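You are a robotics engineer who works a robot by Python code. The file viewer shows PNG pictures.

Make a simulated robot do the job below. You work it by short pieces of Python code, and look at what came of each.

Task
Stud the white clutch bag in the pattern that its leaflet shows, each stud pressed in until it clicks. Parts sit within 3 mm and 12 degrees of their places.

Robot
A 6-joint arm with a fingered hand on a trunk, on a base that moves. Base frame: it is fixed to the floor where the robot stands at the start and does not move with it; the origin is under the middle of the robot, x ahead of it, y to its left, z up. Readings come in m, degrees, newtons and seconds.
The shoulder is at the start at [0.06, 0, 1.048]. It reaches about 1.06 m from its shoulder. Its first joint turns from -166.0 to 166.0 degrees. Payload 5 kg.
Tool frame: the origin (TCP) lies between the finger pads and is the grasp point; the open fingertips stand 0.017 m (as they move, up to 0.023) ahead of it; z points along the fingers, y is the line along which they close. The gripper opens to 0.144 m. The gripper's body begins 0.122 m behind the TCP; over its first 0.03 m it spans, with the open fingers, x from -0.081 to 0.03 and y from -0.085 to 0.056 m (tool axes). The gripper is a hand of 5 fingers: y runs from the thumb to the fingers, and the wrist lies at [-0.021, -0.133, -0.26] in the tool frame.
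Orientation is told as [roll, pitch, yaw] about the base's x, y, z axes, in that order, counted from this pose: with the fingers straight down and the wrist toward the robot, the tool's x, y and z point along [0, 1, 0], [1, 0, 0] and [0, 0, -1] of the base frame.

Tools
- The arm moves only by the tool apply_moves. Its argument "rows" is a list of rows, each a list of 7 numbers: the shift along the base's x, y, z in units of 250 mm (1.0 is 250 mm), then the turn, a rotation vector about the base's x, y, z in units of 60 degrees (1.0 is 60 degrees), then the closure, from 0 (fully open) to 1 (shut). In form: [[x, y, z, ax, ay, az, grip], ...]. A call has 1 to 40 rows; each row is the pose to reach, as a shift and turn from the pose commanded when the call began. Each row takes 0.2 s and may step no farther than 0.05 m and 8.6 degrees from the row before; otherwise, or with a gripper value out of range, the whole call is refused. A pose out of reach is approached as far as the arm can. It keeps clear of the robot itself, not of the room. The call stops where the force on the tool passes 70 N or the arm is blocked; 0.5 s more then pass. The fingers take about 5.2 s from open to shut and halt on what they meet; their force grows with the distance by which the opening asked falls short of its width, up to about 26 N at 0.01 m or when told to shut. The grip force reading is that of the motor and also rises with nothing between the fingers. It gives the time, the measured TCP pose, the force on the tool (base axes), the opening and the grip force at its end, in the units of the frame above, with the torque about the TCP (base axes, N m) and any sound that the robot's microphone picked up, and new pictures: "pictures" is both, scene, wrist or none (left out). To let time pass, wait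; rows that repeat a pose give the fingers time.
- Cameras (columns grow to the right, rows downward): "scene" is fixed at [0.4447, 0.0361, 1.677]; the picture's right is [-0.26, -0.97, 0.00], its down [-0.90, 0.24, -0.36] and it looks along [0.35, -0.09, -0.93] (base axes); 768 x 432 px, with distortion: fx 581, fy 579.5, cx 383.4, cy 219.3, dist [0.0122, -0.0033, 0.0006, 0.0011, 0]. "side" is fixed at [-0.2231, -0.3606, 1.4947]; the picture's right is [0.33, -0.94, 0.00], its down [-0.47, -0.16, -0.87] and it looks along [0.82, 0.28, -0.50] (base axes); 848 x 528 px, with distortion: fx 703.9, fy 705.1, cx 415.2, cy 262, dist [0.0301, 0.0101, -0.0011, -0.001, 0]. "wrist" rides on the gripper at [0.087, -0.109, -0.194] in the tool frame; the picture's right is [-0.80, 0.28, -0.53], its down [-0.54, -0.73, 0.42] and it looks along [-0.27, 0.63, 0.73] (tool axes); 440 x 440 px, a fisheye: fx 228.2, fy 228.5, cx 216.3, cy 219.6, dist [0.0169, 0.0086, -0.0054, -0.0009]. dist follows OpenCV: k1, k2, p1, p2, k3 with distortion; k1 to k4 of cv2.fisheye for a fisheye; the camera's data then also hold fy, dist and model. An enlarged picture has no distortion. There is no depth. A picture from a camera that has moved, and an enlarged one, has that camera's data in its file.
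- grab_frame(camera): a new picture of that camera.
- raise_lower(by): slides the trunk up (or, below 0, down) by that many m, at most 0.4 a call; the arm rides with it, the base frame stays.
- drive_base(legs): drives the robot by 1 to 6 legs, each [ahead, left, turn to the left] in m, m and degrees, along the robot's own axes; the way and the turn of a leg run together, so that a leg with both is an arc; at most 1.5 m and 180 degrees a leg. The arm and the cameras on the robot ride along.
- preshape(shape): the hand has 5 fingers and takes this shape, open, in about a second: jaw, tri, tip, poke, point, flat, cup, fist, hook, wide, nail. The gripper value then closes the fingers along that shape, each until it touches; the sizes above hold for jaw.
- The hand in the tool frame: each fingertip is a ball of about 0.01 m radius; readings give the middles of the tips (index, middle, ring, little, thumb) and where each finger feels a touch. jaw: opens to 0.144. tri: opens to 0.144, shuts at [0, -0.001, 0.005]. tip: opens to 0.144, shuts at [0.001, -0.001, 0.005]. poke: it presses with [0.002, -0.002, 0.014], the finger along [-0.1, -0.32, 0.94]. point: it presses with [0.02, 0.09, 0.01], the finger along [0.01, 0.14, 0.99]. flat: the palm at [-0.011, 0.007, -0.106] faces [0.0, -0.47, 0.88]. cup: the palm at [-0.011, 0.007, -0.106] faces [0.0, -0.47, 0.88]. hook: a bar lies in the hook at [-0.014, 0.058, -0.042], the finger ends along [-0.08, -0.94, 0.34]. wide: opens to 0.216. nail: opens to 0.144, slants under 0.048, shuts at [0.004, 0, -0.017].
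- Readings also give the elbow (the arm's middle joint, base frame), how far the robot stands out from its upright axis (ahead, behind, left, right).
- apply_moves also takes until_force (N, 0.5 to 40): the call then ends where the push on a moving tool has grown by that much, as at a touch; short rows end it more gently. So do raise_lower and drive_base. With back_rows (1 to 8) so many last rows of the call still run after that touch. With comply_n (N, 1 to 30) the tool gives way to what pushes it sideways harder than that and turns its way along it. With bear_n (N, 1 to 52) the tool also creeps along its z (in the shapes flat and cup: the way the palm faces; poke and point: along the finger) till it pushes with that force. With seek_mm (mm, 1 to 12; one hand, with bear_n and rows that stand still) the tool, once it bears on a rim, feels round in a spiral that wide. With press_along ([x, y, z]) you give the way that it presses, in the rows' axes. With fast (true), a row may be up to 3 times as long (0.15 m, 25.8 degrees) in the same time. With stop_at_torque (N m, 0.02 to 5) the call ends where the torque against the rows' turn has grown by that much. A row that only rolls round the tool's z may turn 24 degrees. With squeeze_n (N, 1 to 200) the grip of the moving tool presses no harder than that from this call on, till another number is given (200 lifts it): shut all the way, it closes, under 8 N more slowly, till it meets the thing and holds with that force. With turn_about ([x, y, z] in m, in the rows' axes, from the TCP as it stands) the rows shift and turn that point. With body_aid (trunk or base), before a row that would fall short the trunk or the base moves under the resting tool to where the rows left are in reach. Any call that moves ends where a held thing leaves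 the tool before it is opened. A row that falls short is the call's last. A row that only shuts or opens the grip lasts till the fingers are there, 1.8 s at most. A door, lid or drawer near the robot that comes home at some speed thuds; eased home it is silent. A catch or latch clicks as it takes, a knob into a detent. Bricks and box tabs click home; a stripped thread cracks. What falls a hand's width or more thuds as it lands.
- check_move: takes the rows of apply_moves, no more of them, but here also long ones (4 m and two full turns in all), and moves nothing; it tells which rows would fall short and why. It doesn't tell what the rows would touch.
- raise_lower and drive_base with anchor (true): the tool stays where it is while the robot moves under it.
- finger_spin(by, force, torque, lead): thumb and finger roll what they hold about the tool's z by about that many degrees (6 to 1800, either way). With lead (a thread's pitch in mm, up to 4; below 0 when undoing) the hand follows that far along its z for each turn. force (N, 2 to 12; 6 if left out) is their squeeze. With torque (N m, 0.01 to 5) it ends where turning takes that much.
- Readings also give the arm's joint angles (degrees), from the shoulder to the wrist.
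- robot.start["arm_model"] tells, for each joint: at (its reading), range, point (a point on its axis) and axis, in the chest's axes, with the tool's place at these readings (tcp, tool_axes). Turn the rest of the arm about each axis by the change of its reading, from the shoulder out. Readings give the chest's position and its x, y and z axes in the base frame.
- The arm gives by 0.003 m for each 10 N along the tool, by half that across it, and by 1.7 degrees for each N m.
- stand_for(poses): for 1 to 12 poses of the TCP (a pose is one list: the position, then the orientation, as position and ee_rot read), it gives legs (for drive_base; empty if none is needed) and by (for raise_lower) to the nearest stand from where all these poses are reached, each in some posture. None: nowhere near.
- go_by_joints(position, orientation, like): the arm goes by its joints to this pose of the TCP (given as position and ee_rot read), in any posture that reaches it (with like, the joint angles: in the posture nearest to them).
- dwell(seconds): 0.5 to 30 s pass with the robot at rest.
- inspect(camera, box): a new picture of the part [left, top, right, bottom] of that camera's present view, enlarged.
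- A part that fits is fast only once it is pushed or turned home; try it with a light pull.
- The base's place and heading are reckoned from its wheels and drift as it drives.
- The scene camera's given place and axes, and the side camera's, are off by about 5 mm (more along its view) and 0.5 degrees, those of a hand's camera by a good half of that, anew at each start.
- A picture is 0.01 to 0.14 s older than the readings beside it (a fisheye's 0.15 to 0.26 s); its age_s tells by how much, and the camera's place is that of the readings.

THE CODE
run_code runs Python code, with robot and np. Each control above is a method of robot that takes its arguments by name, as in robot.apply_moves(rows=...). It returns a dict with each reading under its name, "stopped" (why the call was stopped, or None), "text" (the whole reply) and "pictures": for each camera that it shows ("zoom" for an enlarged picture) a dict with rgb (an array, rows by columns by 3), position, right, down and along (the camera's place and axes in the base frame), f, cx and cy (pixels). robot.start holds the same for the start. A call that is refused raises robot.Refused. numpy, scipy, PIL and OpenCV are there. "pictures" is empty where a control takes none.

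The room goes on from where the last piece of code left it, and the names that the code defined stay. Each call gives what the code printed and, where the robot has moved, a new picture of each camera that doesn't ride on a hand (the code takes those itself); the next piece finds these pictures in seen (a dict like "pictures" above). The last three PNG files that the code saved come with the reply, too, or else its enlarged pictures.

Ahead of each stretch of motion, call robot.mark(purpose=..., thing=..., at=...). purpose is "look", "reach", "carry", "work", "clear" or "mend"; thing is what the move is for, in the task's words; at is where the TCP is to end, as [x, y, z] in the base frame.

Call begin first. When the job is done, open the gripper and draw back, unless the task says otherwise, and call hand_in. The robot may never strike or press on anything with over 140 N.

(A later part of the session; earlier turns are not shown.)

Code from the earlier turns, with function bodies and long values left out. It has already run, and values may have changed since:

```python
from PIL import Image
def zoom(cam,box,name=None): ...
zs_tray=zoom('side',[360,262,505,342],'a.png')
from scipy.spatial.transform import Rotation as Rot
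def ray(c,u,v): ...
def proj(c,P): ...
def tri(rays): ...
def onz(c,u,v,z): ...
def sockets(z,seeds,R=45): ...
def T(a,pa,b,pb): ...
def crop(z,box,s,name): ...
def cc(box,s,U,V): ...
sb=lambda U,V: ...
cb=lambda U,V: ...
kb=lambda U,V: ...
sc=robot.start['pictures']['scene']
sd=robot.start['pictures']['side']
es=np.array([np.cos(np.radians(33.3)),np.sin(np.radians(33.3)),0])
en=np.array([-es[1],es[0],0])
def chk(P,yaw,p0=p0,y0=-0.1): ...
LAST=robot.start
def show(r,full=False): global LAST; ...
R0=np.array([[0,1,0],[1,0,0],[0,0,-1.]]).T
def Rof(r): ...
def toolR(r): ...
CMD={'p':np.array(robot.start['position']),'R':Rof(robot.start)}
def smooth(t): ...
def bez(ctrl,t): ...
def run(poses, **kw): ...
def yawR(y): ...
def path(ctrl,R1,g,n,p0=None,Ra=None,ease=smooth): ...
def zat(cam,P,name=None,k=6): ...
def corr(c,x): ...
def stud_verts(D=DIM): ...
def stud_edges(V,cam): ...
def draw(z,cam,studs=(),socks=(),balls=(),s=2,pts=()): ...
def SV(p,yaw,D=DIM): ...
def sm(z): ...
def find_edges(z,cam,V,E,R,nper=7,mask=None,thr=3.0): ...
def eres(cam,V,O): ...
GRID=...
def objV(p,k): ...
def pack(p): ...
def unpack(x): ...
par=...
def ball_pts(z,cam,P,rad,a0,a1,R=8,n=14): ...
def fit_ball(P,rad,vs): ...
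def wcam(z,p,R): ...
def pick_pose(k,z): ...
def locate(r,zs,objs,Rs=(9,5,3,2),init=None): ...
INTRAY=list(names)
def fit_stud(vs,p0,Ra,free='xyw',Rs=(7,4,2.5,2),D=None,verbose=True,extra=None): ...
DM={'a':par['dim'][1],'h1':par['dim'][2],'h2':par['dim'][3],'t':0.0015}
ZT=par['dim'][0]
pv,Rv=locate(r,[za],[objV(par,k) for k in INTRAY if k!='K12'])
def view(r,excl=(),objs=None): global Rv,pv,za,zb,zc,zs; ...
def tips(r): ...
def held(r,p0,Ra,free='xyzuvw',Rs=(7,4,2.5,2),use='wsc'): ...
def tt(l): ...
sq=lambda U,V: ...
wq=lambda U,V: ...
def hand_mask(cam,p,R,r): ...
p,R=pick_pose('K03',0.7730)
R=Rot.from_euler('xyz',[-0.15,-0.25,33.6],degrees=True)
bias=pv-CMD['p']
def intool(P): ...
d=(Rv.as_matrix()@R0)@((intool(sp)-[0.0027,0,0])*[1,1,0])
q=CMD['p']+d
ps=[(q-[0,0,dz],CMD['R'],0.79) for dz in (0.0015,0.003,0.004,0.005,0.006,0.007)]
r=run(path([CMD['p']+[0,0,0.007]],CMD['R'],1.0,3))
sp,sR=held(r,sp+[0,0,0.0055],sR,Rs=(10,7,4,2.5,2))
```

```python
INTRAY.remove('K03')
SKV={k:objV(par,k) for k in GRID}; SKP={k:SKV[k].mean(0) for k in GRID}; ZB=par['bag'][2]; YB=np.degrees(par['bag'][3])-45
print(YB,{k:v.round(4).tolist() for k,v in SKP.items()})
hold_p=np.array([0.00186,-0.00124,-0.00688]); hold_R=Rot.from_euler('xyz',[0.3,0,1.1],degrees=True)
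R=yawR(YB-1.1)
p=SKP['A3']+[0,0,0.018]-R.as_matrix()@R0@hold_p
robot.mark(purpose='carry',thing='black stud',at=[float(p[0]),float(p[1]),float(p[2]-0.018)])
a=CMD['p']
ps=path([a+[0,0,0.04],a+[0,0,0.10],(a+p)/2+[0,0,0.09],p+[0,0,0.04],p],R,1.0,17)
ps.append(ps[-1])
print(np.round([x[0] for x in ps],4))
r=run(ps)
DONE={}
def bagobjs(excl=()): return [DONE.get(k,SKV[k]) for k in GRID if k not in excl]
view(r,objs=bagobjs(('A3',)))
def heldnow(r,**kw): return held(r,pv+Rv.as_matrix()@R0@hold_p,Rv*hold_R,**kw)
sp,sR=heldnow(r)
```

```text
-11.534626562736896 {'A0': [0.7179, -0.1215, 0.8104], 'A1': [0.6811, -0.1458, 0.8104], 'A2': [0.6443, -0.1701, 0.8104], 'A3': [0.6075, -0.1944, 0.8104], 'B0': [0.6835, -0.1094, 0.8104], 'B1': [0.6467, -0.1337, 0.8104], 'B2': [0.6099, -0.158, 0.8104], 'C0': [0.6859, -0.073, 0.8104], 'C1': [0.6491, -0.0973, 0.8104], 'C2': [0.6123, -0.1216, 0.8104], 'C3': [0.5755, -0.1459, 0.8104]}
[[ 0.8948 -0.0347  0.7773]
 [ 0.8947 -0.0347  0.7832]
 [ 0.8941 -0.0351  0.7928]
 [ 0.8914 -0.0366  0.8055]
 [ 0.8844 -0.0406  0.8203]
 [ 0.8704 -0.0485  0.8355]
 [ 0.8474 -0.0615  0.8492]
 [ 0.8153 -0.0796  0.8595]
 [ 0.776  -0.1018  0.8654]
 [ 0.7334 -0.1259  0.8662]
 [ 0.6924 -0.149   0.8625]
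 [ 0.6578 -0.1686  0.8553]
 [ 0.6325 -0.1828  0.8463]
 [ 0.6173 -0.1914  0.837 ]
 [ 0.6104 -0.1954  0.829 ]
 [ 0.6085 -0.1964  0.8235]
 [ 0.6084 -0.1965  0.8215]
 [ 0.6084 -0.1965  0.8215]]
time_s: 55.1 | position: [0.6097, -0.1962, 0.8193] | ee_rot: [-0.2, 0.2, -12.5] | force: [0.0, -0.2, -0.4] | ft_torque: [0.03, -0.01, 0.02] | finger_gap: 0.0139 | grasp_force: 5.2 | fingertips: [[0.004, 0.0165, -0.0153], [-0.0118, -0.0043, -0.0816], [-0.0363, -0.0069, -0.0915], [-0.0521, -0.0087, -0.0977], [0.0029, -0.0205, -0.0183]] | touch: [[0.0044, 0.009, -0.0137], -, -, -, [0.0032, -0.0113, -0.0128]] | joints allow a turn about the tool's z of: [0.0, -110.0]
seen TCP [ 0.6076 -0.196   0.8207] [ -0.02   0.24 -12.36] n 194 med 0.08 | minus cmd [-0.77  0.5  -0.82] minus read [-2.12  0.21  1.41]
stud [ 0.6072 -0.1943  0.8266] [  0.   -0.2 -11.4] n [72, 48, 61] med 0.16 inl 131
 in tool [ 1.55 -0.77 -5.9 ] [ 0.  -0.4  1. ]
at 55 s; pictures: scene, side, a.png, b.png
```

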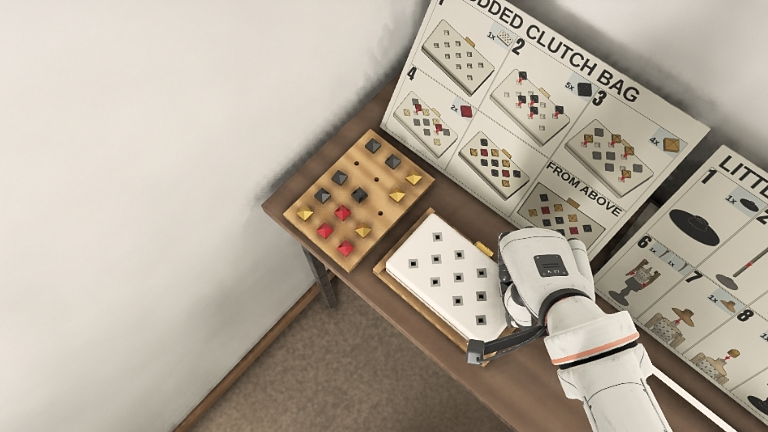

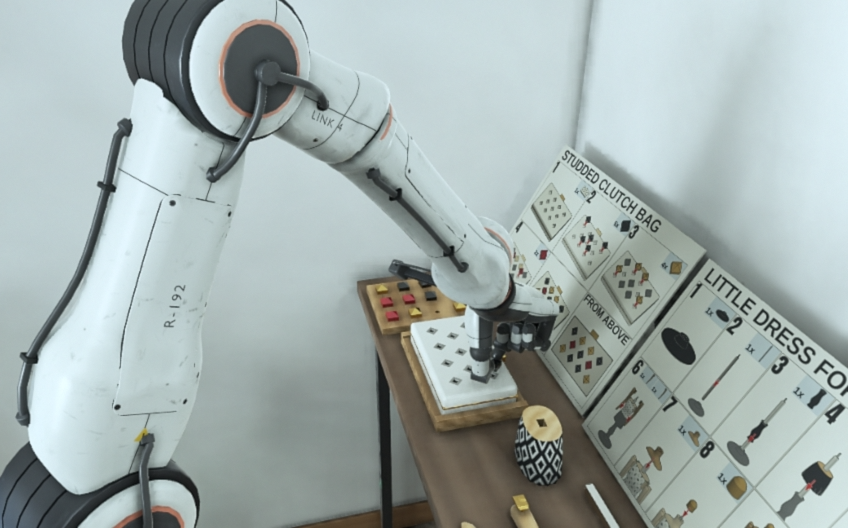

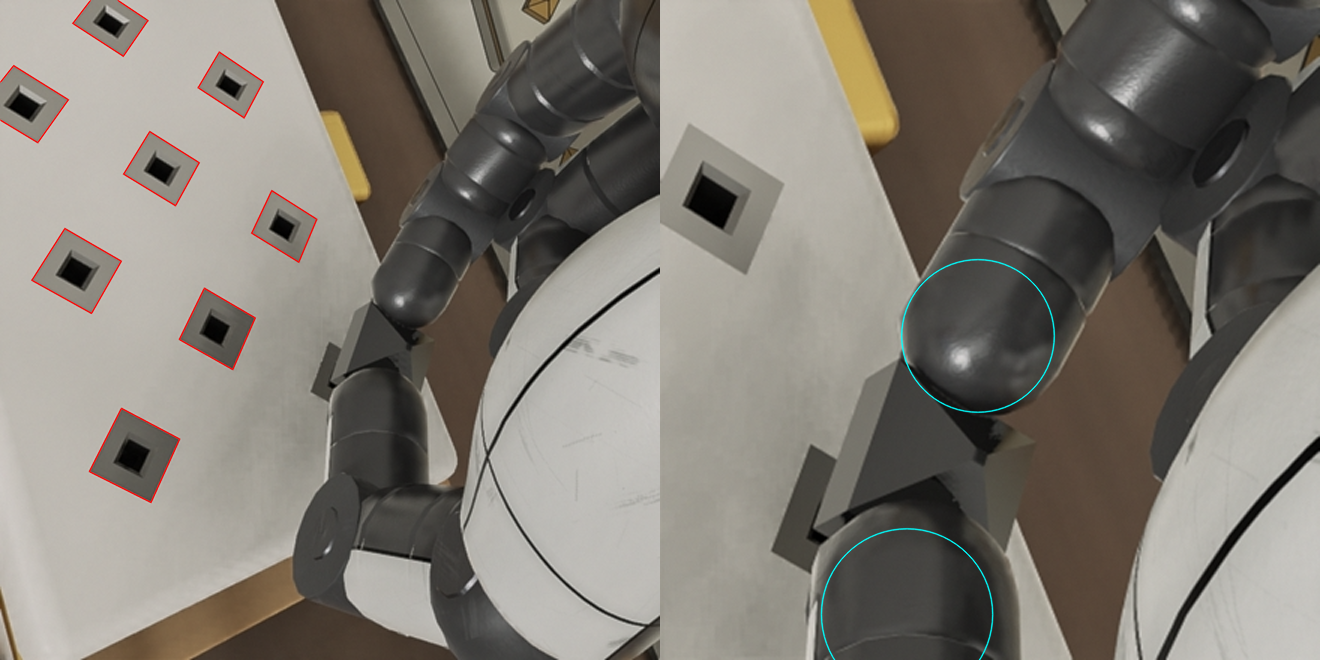

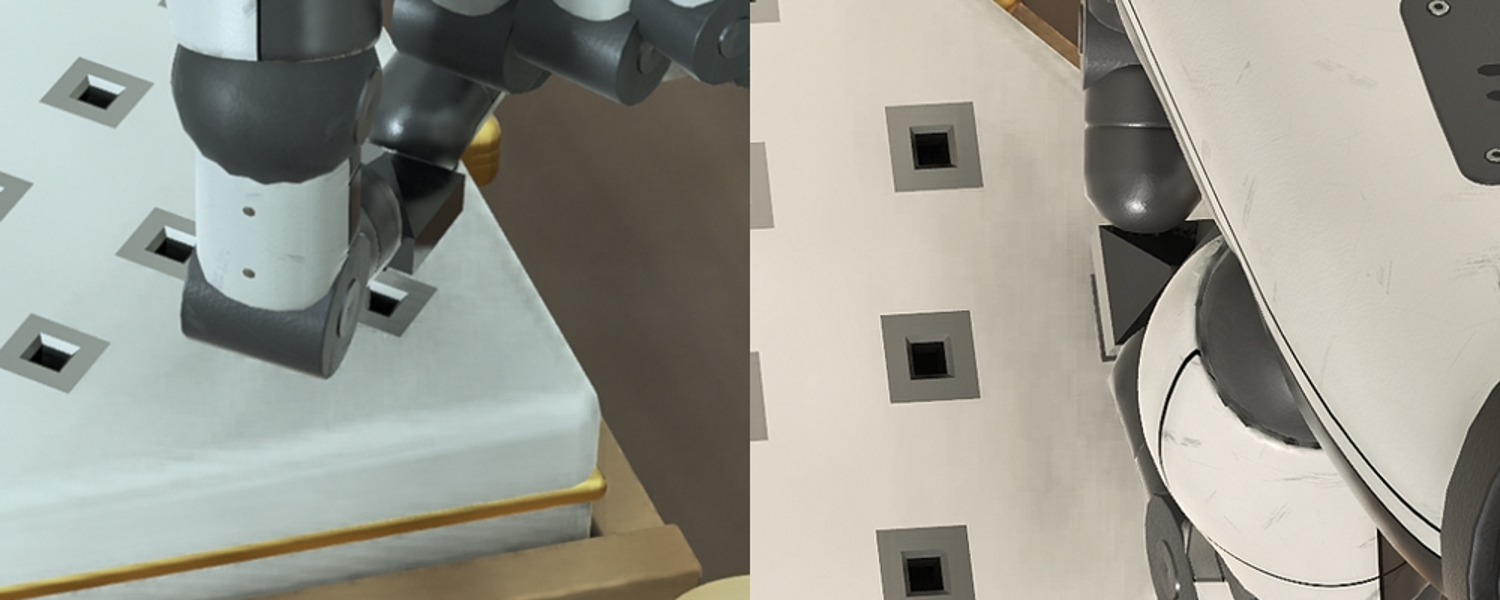

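```python
for u in ('w','sc'): heldnow(r,use=u)
cS=corr(zs,par['side']);cC=corr(zc,par['scene'])
V=sR.apply(stud_verts(DM))+sp
im=draw(zs,cS,[V],[SKV['A3']],s=6,pts=[sp-[0,0,k/1000] for k in (6,8,10,12)])
u,v=proj(cS,sp)[0]*6
im2=draw(zs,cS,s=6)
im2=np.clip((im2/255.)**0.6*255,0,255).astype(np.uint8)
Image.fromarray(np.hstack([x[int(v-400):int(v+500),int(u-400):int(u+400)] for x in (im,im2)])).save('a.png')
print(r['joint angles'])
zt=zoom('scene',[305,135,433,207],'b.png')
```

```text
stud [ 0.607  -0.1942  0.8269] [ -0.2  -0.2 -11.4] n [73] med 0.05 inl 68
 in tool [ 1.64 -0.95 -6.2 ] [-0.2 -0.5  0.9]
stud [ 0.6075 -0.1942  0.8263] [ -0.1  -0.1 -11.3] n [48, 61] med 0.17 inl 99
 in tool [ 1.7  -0.48 -5.54] [-0.1 -0.3  1.1]
[24.5, 19.9, 0.0, 119.5, 57.1, 9.6, -71.4]
at 55 s; pictures: a.png, b.png
```

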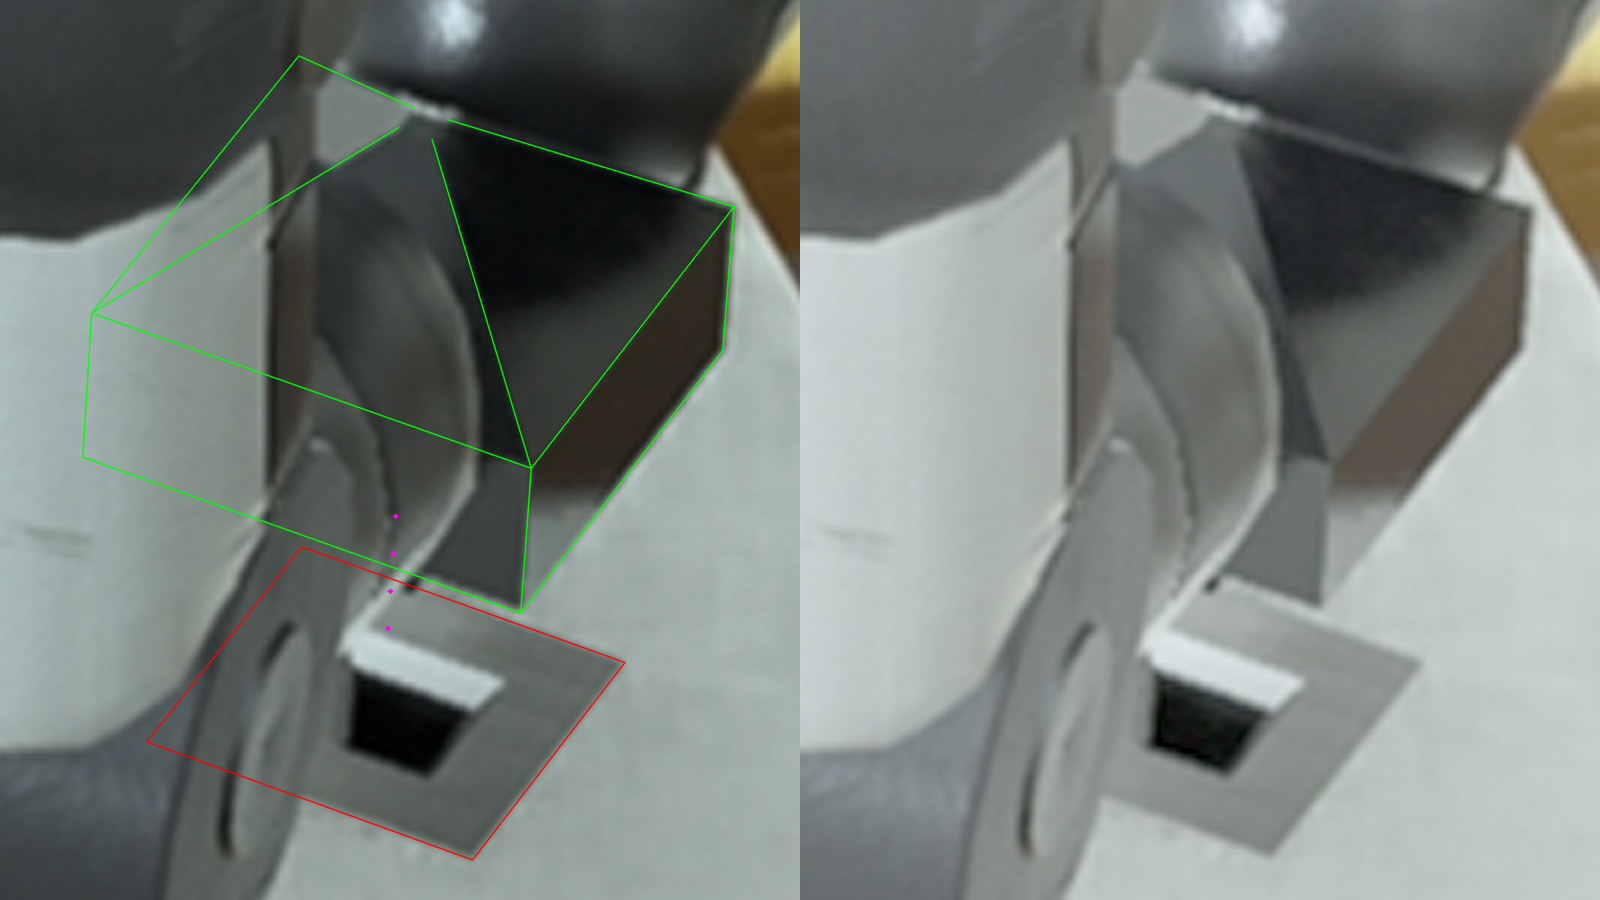

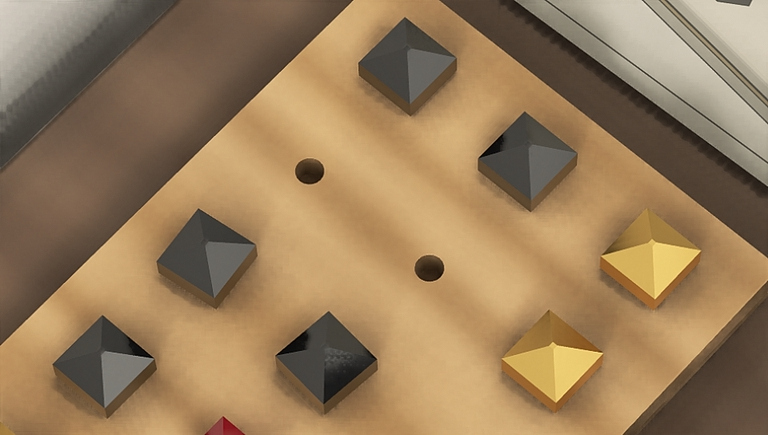

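```python
q=CMD['p']+[0.0002,-0.0002,0]
robot.mark(purpose='carry',thing='black stud',at=[float(q[0]),float(q[1]),float(q[2]-0.016)])
ps=[(q-[0,0,dz],CMD['R'],1.0) for dz in (0.002,0.0045,0.0065,0.008,0.0095,0.011,0.0125,0.014,0.0155,0.017)]
r=run(ps,until_force=2.5)
view(r,objs=bagobjs(('A3',)))
sp,sR=heldnow(r); print('off',((sp-SKP['A3'])*1000).round(2))
```

```text
time_s: 57.6 | position: [0.608, -0.1969, 0.8071] | ee_rot: [-0.3, 0.2, -12.4] | force: [0.2, 0.8, 0.9] | ft_torque: [-0.01, 0.02, -0.01] | finger_gap: 0.0136 | grasp_force: 4.9 | fingertips: [[0.004, 0.0165, -0.0153], [-0.0118, -0.0043, -0.0816], [-0.0363, -0.0069, -0.0915], [-0.0521, -0.0087, -0.0977], [0.0029, -0.0185, -0.0177]] | touch: [[0.0034, 0.0096, -0.0112], -, -, -, [0.0016, -0.0117, -0.0099]] | joints allow a turn about the tool's z of: [0.0, -110.0] | heard: snap | stopped in row 10: the force on the tool changed by as much as was asked; the commanded pose now lies on the row's line, as far along as the tool got
seen TCP [ 0.6077 -0.197   0.8061] [ -0.2    0.34 -12.36] n 187 med 0.08 | minus cmd [-0.33 -0.12 -0.99] minus read [-0.33 -0.12 -0.99]
stud [ 0.6077 -0.1946  0.8107] [ -0.2  -0.6 -11.8] n [54, 38, 57] med 0.29 inl 114
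 in tool [ 2.3  -0.54 -4.64] [-0.  -0.9  0.6]
off [ 0.12 -0.24  0.34]
at 58 s; pictures: scene, side, a.png, b.png
```

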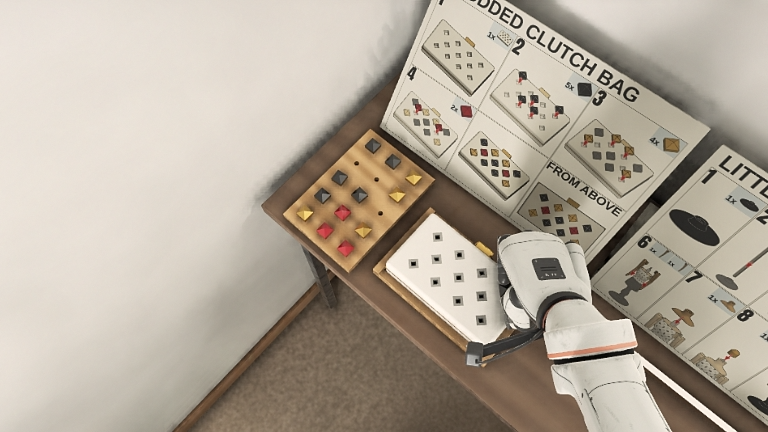

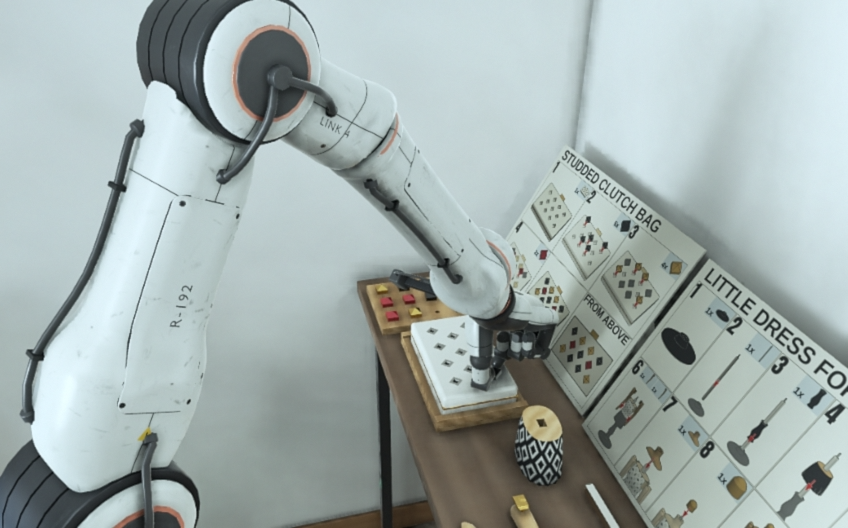

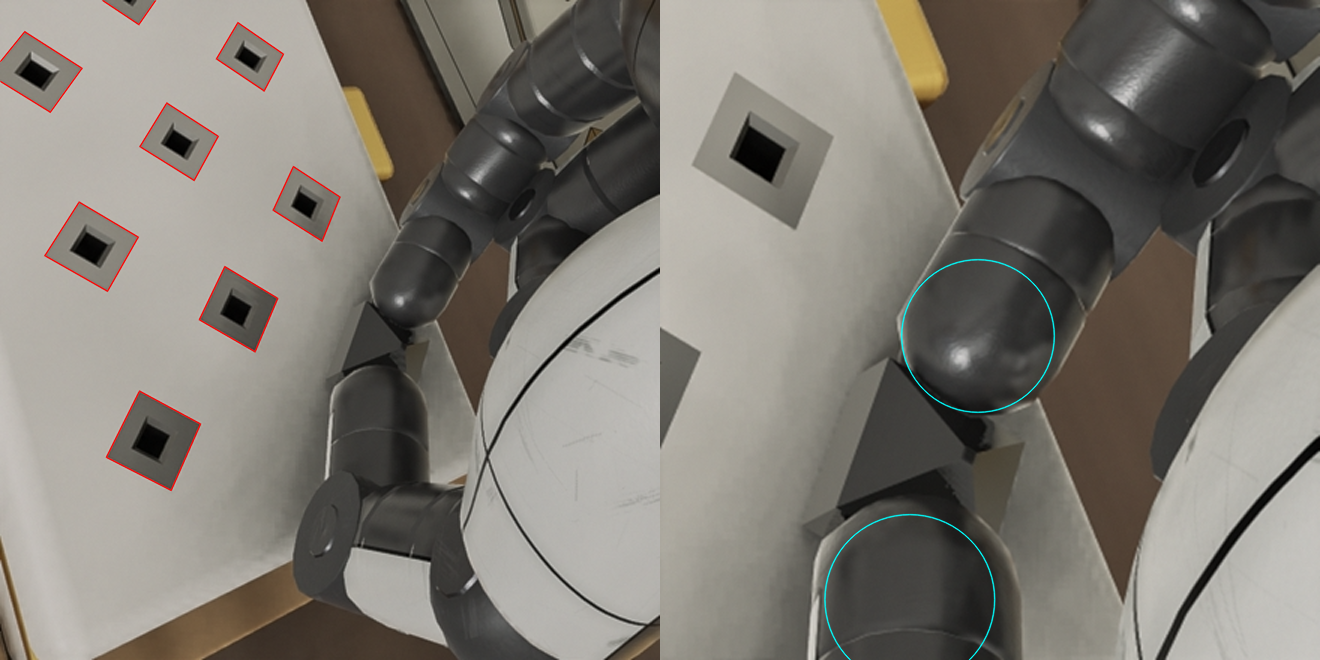

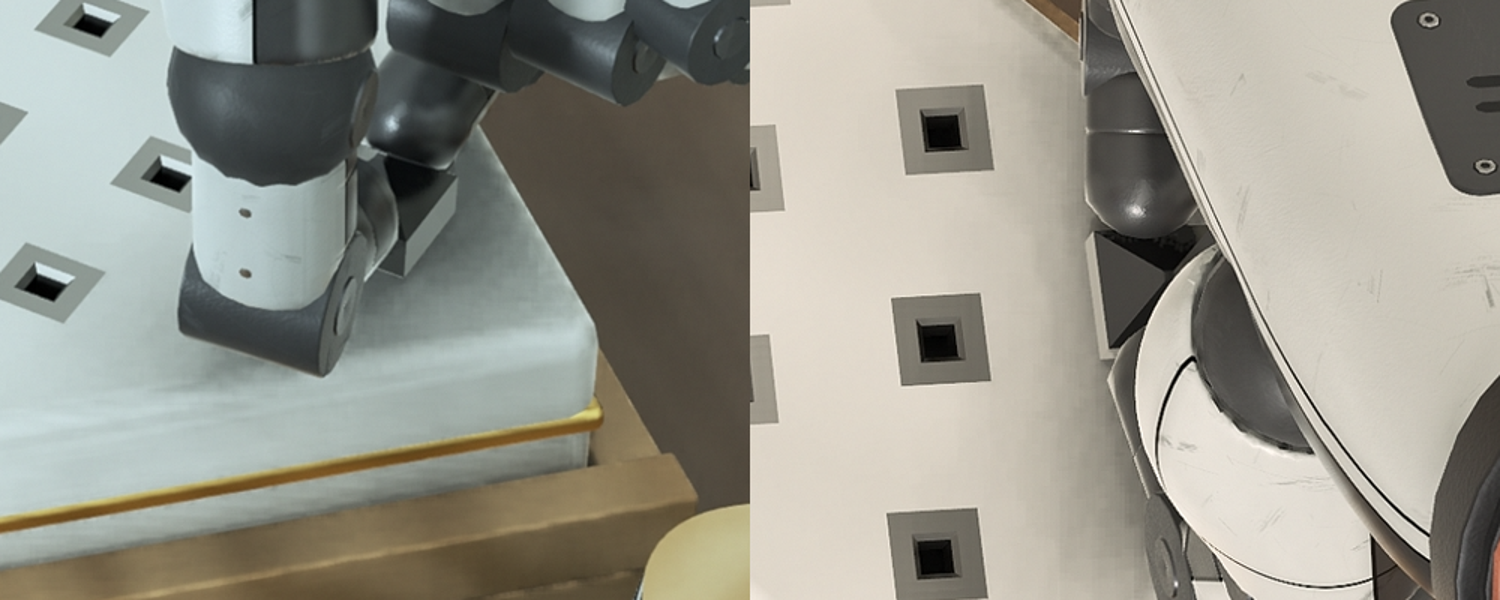

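```python
def remeasure(ks):
    for k in ks:
        P=np.array([*par[k][:2],ZT]); a=zat('scene',P); b=zat('side',P)
        best=None
        for dy in (0,-7,7):
            o=fit_stud([(a,corr(a,par['scene']),None),(b,corr(b,par['side']),None)],P,yawR(np.degrees(par[k][2])+dy),verbose=False)
            if best is None or o[2]>best[2]: best=o
        new=np.array([*best[0][:2],best[1].as_rotvec()[2]]); print(k,((new-par[k])[:2]*1000).round(1),np.degrees(new[2]).round(1),best[2]); par[k]=new
remeasure(['K12','K02','K04','K14'])
a=zoom('scene',[340,95,468,167],'a.png'); b=zoom('side',[440,235,581,323],'b.png')
La,Lb=corr(a,par['scene']),corr(b,par['side'])
zcur=zoom('side',[450,290,591,378],'c.png')
```

```text
K12 [ 0. -0.] 28.0 147
K02 [ 1.8 -0.2] 40.6 105
K04 [0. 0.] 33.5 103
K14 [-0.  0.] 33.4 99
at 58 s; pictures: a.png, b.png, c.png
```

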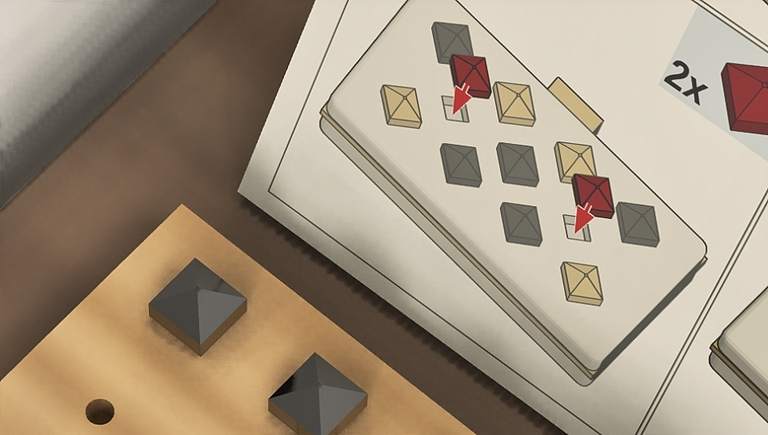

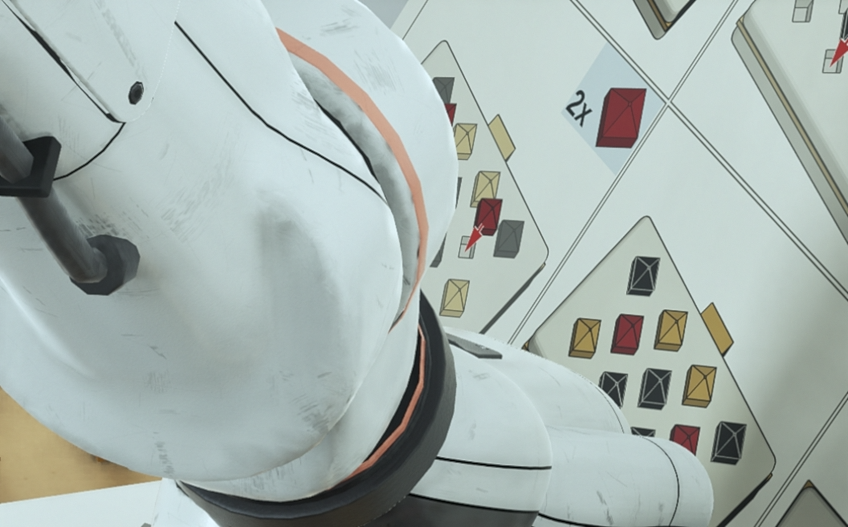

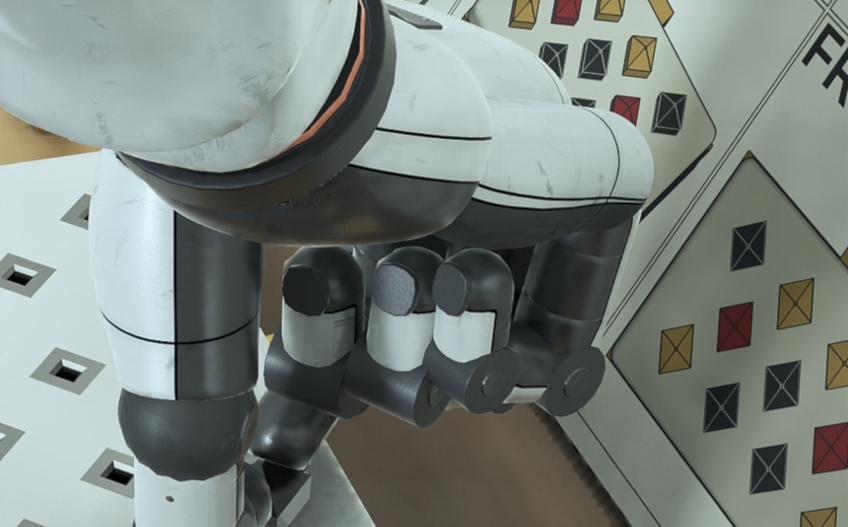

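```python
cT=corr(zs_tray,par['side'])
LP=[tri([ray(La,238,191),ray(cT,717,110)]),tri([ray(La,582,281),ray(Lb,456,297)]),tri([ray(La,752,92),ray(Lb,623,116)]),tri([ray(corr(sc,par['scene']),711,129),ray(corr(sd,par['side']),707,251)]),tri([ray(corr(sc,par['scene']),580,272),ray(corr(sd,par['side']),583,415)])]
for P,e in LP: print(P.round(4),np.round(e,4),round(P@es,4),round(P@en,4))
LPp=np.array([x[0] for x in LP]); Lc=LPp.mean(0); Ln=np.linalg.svd(LPp-Lc)[2][2]; Ln*=np.sign(Ln[2]); print(Ln,(LPp-Lc)@Ln)
cU=corr(zcur,par['side']); Rt=Rv.as_matrix()@R0
for n,uv,x in [('lPIP',(574,381),-0.076),('lDIP',(493,381),-0.068),('rDIP',(435,392),-0.05),('mDIP',(352,385),-0.024),('thMCP',(248,428),-0.022)]:
    o,d=ray(cU,*uv); o=Rt.T@(o-pv); d=Rt.T@d; print(n,(o+d*(x-o[0])/d[0]).round(4))
from scipy.spatial import cKDTree
g=np.linspace(-0.01,0.01,41); X,Y=np.meshgrid(g,g); Zs=np.minimum(DM['h2'],DM['h1']+(0.01-np.maximum(abs(X),abs(Y)))*(DM['h2']-DM['h1'])/0.00925)
STREE=cKDTree(np.c_[X.ravel(),Y.ravel(),Zs.ravel()])
def fingers(gap):
    i=np.array([0.0033,gap/2+0.0097,-0.0157]); t=np.array([0.0027,-gap/2-0.011,-0.018])
    segs=[(i,i+[-0.003,0.023,-0.0075],0.0096),(i+[-0.003,0.023,-0.0075],i+[-0.002,0.031,-0.034],0.0098),(t,t+[-0.0045,-0.032,-0.010],0.011),(t+[-0.0045,-0.032,-0.010],t+[-0.009,-0.035,-0.048],0.0115)]
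    return np.vstack([np.c_[np.linspace(a,b,12),np.full(12,rad)] for a,b,rad in segs])
def clear(p,R,gap,studs):
    F=fingers(gap); W=p+(R.as_matrix()@R0@F[:,:3].T).T; out={}
    for k,(P,y) in studs.items():
        L=yawR(-y).apply(W-P); out[k]=(STREE.query(L)[0]-F[:,3]).min()
    return out
def traystuds(excl): return {k:(np.array([*par[k][:2],ZT]),np.degrees(par[k][2])) for k in INTRAY if k!=excl}
def grip_pose(P,yaw,tilt=0,off=0,gap=0.026,roll=0):
    # tilt>0 raises the index side; off>0 shifts the hand to its +x
    R=yawR(yaw)*Rot.from_euler('y',-tilt,degrees=True)*Rot.from_euler('x',roll,degrees=True); Rt=R.as_matrix()@R0
    c=Rt@np.array([0.003-off,-0.0008,-0.0145])
    low=min((Rt@np.array([0.003,0.015,-0.0068]))[2],(Rt@np.array([0.003,-0.018,-0.0072]))[2])
    return np.array([P[0]-c[0],P[1]-c[1],P[2]-low]),R
def scan(k,base=0):
    P=np.array([*par[k][:2],ZT]); y0=np.degrees(par[k][2])+base; S=traystuds(k)
    for sk in (-20,-12,0,12,20):
        row=[]
        for off in (-0.004,0,0.004):
            for tl in sorted(np.arange(-10,10.1,0.5),key=abs):
                p,R=grip_pose(P,y0+sk,tl,off)
                if min(min(clear(p,R,g,S).values()) for g in (0.026,0.017))>0: break
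            else: tl=None
            row.append(tl)
        print(k,base,'skew',sk,'tilt needed for off -4,0,4:',[None if x is None else float(x) for x in row])
scan('K12');scan('K02');scan('K01');scan('G21')
```

```text
[ 0.9586 -0.0911  0.7644] [0. 0.] 0.7512 -0.6024
[ 0.8834 -0.1716  0.8043] [0. 0.] 0.6442 -0.6284
[ 0.8923 -0.2153  0.8718] [0.0002 0.0002] 0.6275 -0.6698
[ 0.7013 -0.4582  1.0238] [0.0002 0.0002] 0.3346 -0.7679
[ 0.6153 -0.3342  0.7659] [0. 0.] 0.3308 -0.6171
[-0.49715662  0.70514335  0.50557705] [-0.00012447  0.00063455 -0.00049523  0.00010955 -0.0001244 ]
lPIP [-0.076   0.001  -0.0741]
lDIP [-0.068  -0.032  -0.0922]
rDIP [-0.05   -0.0207 -0.0746]
mDIP [-0.024  -0.0084 -0.0584]
thMCP [-0.022  -0.0638 -0.081 ]
K12 0 skew -20 tilt needed for off -4,0,4: [0.0, 1.0, 4.0]
K12 0 skew -12 tilt needed for off -4,0,4: [2.5, 4.5, 6.0]
K12 0 skew 0 tilt needed for off -4,0,4: [6.0, 7.5, 8.5]
K12 0 skew 12 tilt needed for off -4,0,4: [8.5, 8.0, 6.5]
K12 0 skew 20 tilt needed for off -4,0,4: [7.5, 6.0, 4.5]
K02 0 skew -20 tilt needed for off -4,0,4: [-7.5, -6.5, -5.0]
K02 0 skew -12 tilt needed for off -4,0,4: [-7.0, -7.5, -7.0]
K02 0 skew 0 tilt needed for off -4,0,4: [-4.0, -5.5, -6.5]
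K02 0 skew 12 tilt needed for off -4,0,4: [0.0, -2.0, -3.5]
K02 0 skew 20 tilt needed for off -4,0,4: [0.0, 0.0, -1.5]
K01 0 skew -20 tilt needed for off -4,0,4: [-6.5, -4.5, -2.5]
K01 0 skew -12 tilt needed for off -4,0,4: [-8.0, -7.0, -5.0]
K01 0 skew 0 tilt needed for off -4,0,4: [-6.5, -7.5, -7.5]
K01 0 skew 12 tilt needed for off -4,0,4: [-3.5, -5.0, -6.5]
K01 0 skew 20 tilt needed for off -4,0,4: [0.0, -3.0, -4.5]
G21 0 skew -20 tilt needed for off -4,0,4: [0.0, 4.5, 6.0]
G21 0 skew -12 tilt needed for off -4,0,4: [5.0, 6.0, 7.5]
G21 0 skew 0 tilt needed for off -4,0,4: [7.5, 8.5, 8.5]
G21 0 skew 12 tilt needed for off -4,0,4: [8.5, 7.5, 6.0]
G21 0 skew 20 tilt needed for off -4,0,4: [7.0, 5.5, 3.0]
at 58 s; pictures: none, as the robot has not moved
```

```python
robot.mark(purpose='work',thing='black stud',at=[float(x) for x in CMD['p']+[0,0,0.002]])
ps=[(CMD['p']+[0,0,dz],CMD['R'],1.0) for dz in (0.001,0.002,0.0022)]
r=run(ps,until_force=3)
view(r,objs=bagobjs(('A3',)))
sp,sR=held(r,SKP['A3'],yawR(YB),use='sc'); print('off',((sp-SKP['A3'])*1000).round(2))
```

```text
time_s: 58.3 | position: [0.6088, -0.1963, 0.8091] | ee_rot: [-0.3, 0.2, -12.4] | force: [0.0, 0.1, -2.3] | ft_torque: [-0.01, -0.04, 0.0] | finger_gap: 0.0132 | grasp_force: 5.2 | fingertips: [[0.004, 0.0165, -0.0153], [-0.0118, -0.0043, -0.0816], [-0.0363, -0.0069, -0.0915], [-0.0521, -0.0087, -0.0977], [0.0033, -0.0201, -0.0176]] | touch: [[-0.0011, 0.0095, -0.0083], -, -, -, [-0.0022, -0.011, -0.0071]] | joints allow a turn about the tool's z of: [0.0, -110.0]
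seen TCP [ 0.6081 -0.1972  0.8072] [ -0.16   0.31 -12.31] n 189 med 0.08 | minus cmd [ 0.13 -0.31 -2.09] minus read [-0.67 -0.91 -1.89]
stud [ 0.6072 -0.1939  0.8111] [ -0.    0.2 -11.9] n [38, 61] med 0.13 inl 93
 in tool [ 2.98 -1.66 -3.84] [ 0.1 -0.1  0.4]
off [-0.38  0.47  0.65]
at 58 s; pictures: scene, side, a.png, b.png
```

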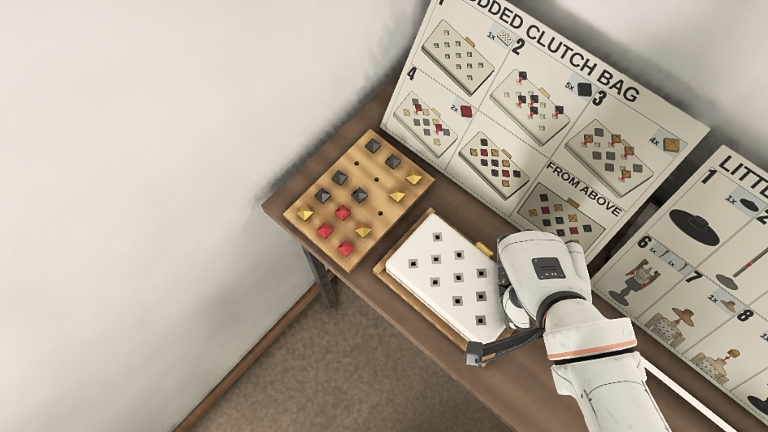

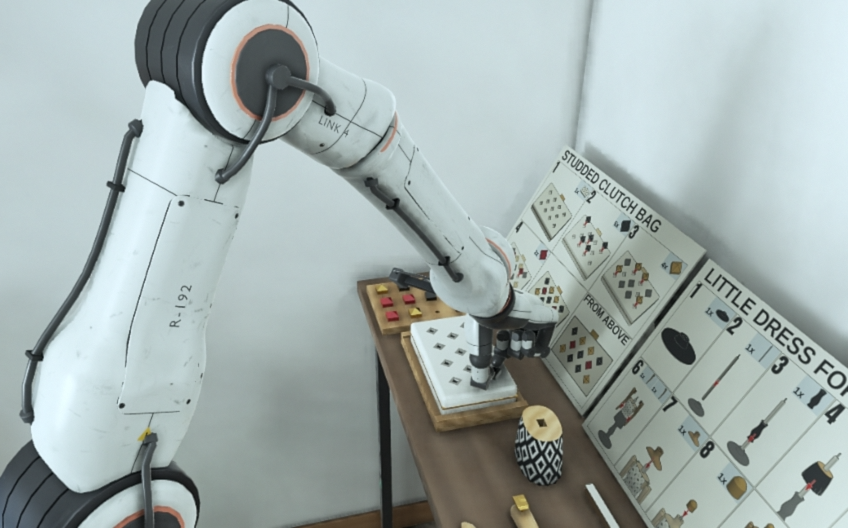

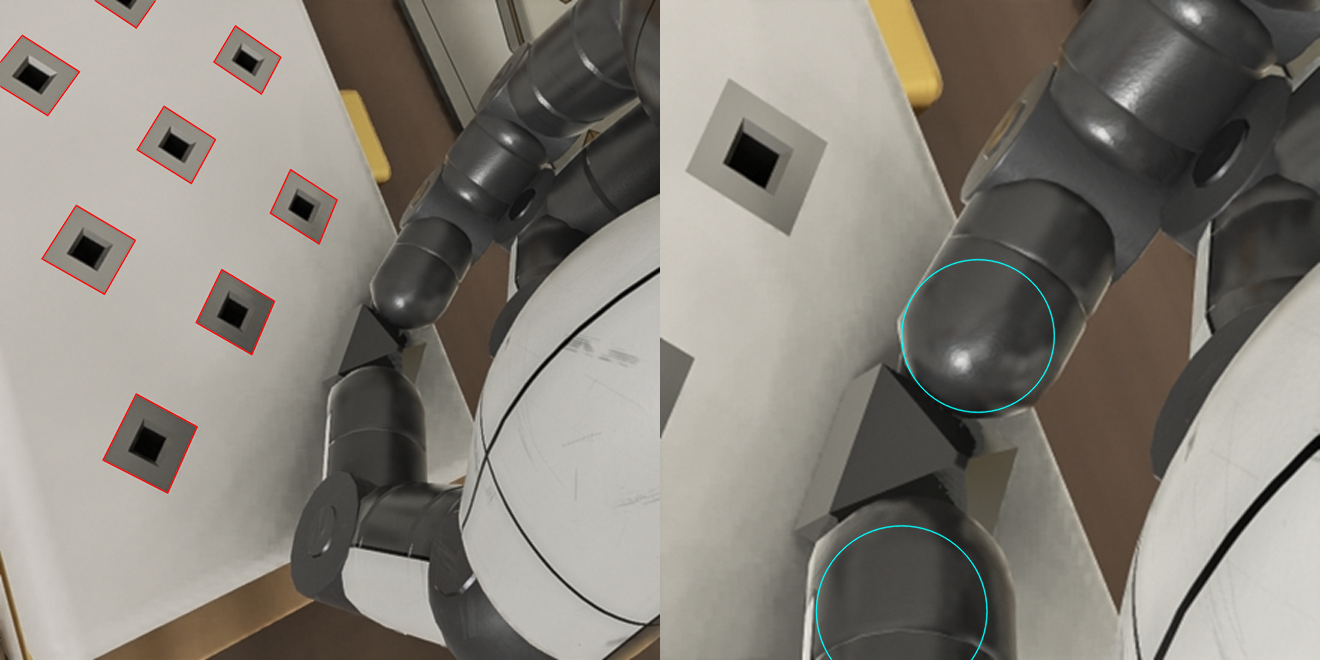

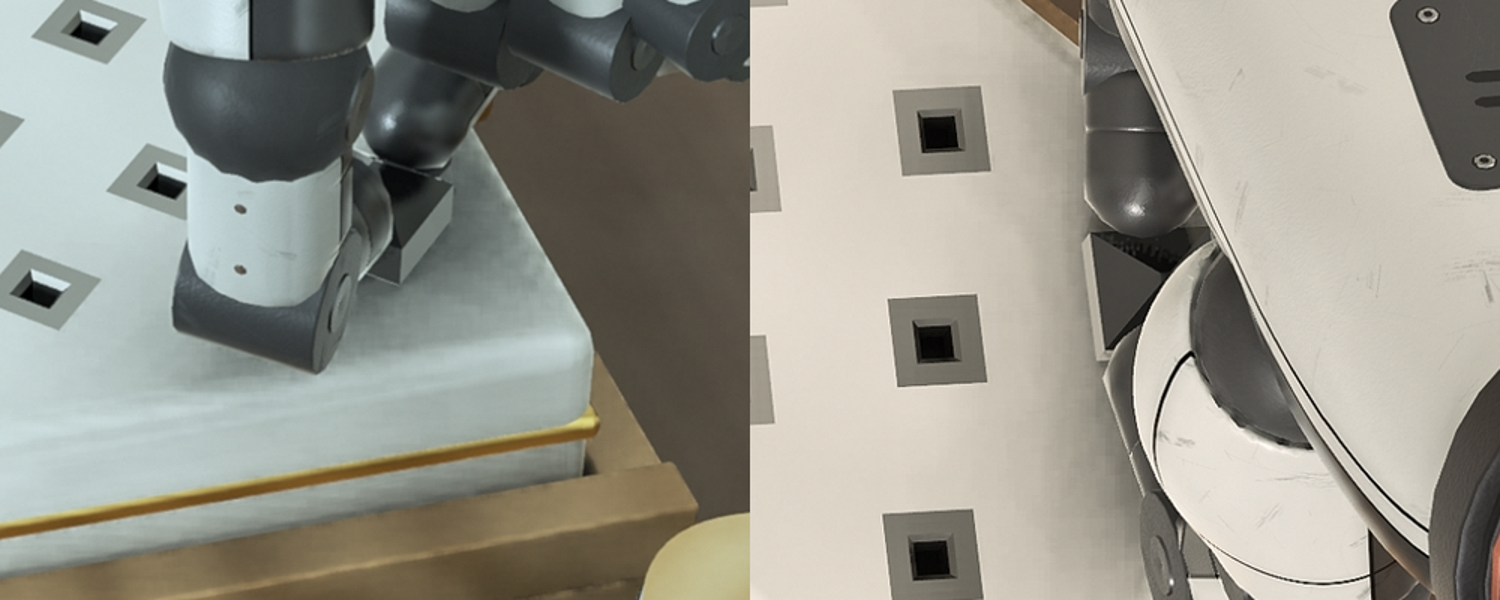

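```python
DONE['A3']=SV(SKP['A3'],YB,DM)
k='K12'; P=np.array([*par[k][:2],ZT]); y0=np.degrees(par[k][2])
p,R=grip_pose(P,y0-9,5,-0.002)
print({a:round(b*1000,1) for a,b in clear(p,R,0.026,traystuds(k)).items() if b<0.01})
def transit(p,R,g,n,up=0.03,mid=None,dn=0.035,p0=None,settle=True):
    a=CMD['p'] if p0 is None else p0
    m=(a+p)/2; m[2]=mid or 0.885
    ps=path([a+[0,0,up],a+[0,0,up*2],m,p+[0,0,dn*2],p+[0,0,dn*0.7],p],R,g,n,p0=a)
    # turn only once clear, and finish the turn before coming down
    Ra=CMD['R']; dv=(R*Ra.inv()).as_rotvec()
    ps=[(x[0],Rot.from_rotvec(dv*smooth(np.clip(((i+1)/n-0.13)/0.72,0,1)))*Ra,g) for i,x in enumerate(ps)]
    if settle: ps.append(ps[-1])
    return ps
robot.mark(purpose='clear',thing='black stud',at=[float(x) for x in CMD['p']])
r=run([(CMD['p'],CMD['R'],0.82)])
robot.mark(purpose='reach',thing='black stud',at=[float(x) for x in p])
ps=transit(p+[-0.0005,0,0.005],R,0.82,14,up=0.025,mid=0.87)
print(np.round([x[0] for x in ps],4))
r=run(ps)
view(r,(k,))
sp,sR=held(r,P,yawR(y0),'xyw'); print('want',p.round(4),R.as_euler('xyz',degrees=True).round(1))
```

```text
{'K02': np.float64(0.7)}
time_s: 59.8 | position: [0.6089, -0.1961, 0.8096] | ee_rot: [-0.3, 0.2, -12.4] | force: [0.4, -0.5, -0.3] | mean force: [-0.25, -0.2, -0.79] | ft_torque: [-0.03, -0.01, 0.0] | finger_gap: 0.0264 | grasp_force: 0.0 | fingertips: [[0.0031, 0.0239, -0.016], [-0.0132, -0.0057, -0.0678], [-0.036, -0.0093, -0.0814], [-0.0525, -0.0134, -0.09], [0.0033, -0.0255, -0.0171]] | joints allow a turn about the tool's z of: [0.0, -110.0]
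[[ 0.608  -0.1969  0.8115]
 [ 0.6084 -0.1966  0.8176]
 [ 0.6111 -0.1946  0.8265]
 [ 0.6209 -0.1873  0.8367]
 [ 0.6426 -0.171   0.8456]
 [ 0.6777 -0.1448  0.8504]
 [ 0.7218 -0.1119  0.8489]
 [ 0.7659 -0.079   0.8403]
 [ 0.801  -0.0528  0.8262]
 [ 0.8227 -0.0365  0.8097]
 [ 0.8325 -0.0292  0.7944]
 [ 0.8353 -0.0272  0.7829]
 [ 0.8356 -0.0269  0.7761]
 [ 0.8356 -0.0269  0.7739]
 [ 0.8356 -0.0269  0.7739]]
Traceback (most recent call last):
  File "code39", line 20, in <module>
    r=run(ps)
  File "code11", line 19, in run
    r=robot.apply_moves(rows=rows,**kw)
Refused: row 7 steps farther than a row can; nothing moved
at 60 s; pictures: scene, side
```

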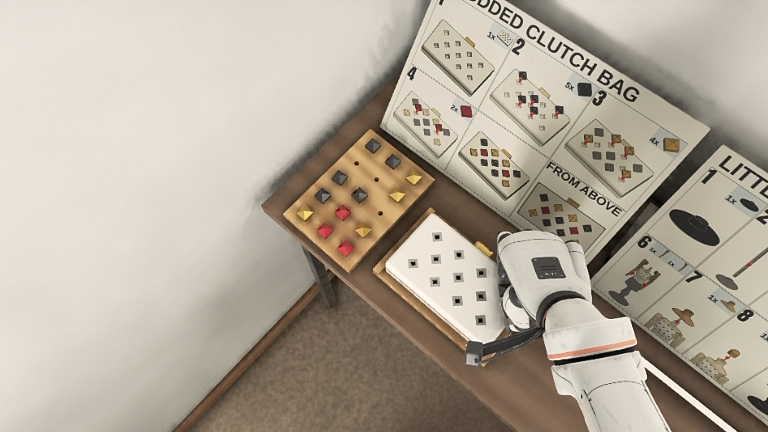

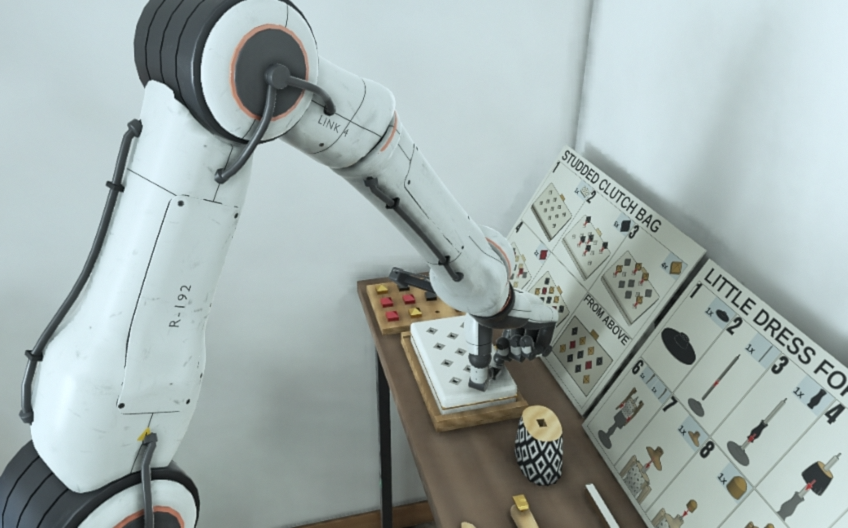

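```python
BAGS={'A3':(SKP['A3'],YB)}
def pathcheck(ps,gap,excl=None):
    S={**traystuds(excl),**{k:v for k,v in BAGS.items() if k!=excl}}; out=[]
    prev=(CMD['p'],CMD['R'])
    for p,R,_ in ps:
        c=1
        for pp in ((p+prev[0])/2,p):
            c=min(c,min(clear(pp,R,gap,S).values()))
            F=fingers(gap); W=pp+(R.as_matrix()@R0@F[:,:3].T).T; L=W-SKP['B1']
            db=np.linalg.norm(np.maximum(np.c_[abs(L@es)-0.102,abs(L@en)-0.062,L[:,2]],0),axis=1)-F[:,3]
            c=min(c,db.min(),((W-Lc)@Ln-F[:,3]).min())
        out.append(round(c*1000)); prev=(p,R)
    st=np.linalg.norm(np.diff([CMD['p']]+[x[0] for x in ps],axis=0),axis=1).max()
    print('clear',out,'step',round(st,3)); return out
ps=transit(p+[-0.0005,0,0.005],R,0.82,17,up=0.03,mid=0.88,dn=0.04)
pathcheck(ps,0.026)
r=run(ps)
view(r,(k,))
sp,sR=held(r,P,yawR(y0),'xyw'); print('want',p.round(4),R.as_euler('xyz',degrees=True).round(1))
```

```text
clear [6, 8, 12, 18, 24, 34, 51, 54, 50, 43, 38, 36, 25, 17, 9, 6, 5, 5] step 0.047
time_s: 63.9 | position: [0.8365, -0.0261, 0.7743] | ee_rot: [-0.1, -4.9, 19.1] | force: [-0.6, 0.7, -0.1] | ft_torque: [-0.03, 0.01, 0.02] | finger_gap: 0.0265 | grasp_force: 0.2 | fingertips: [[0.0031, 0.0239, -0.016], [-0.0132, -0.0057, -0.0678], [-0.0356, -0.0108, -0.0789], [-0.0514, -0.012, -0.0886], [0.0033, -0.0255, -0.0171]] | joints allow a turn about the tool's z of: [10.0, -50.0]
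seen TCP [ 0.8363 -0.0247  0.7734] [-0.06 -4.72 19.03] n 376 med 0.09 | minus cmd [ 0.72  2.18 -0.53] minus read [-0.17  1.37 -0.94]
stud [ 0.8325 -0.0228  0.7745] [ 0.  0. 28.] n [80, 8, 53] med 0.15 inl 110
 in tool [ 3.07 -2.89 -1.38] [0.8 4.6 9. ]
want [ 0.8361 -0.0269  0.7689] [ 0. -5. 19.]
at 64 s; pictures: scene, side, a.png, b.png
```

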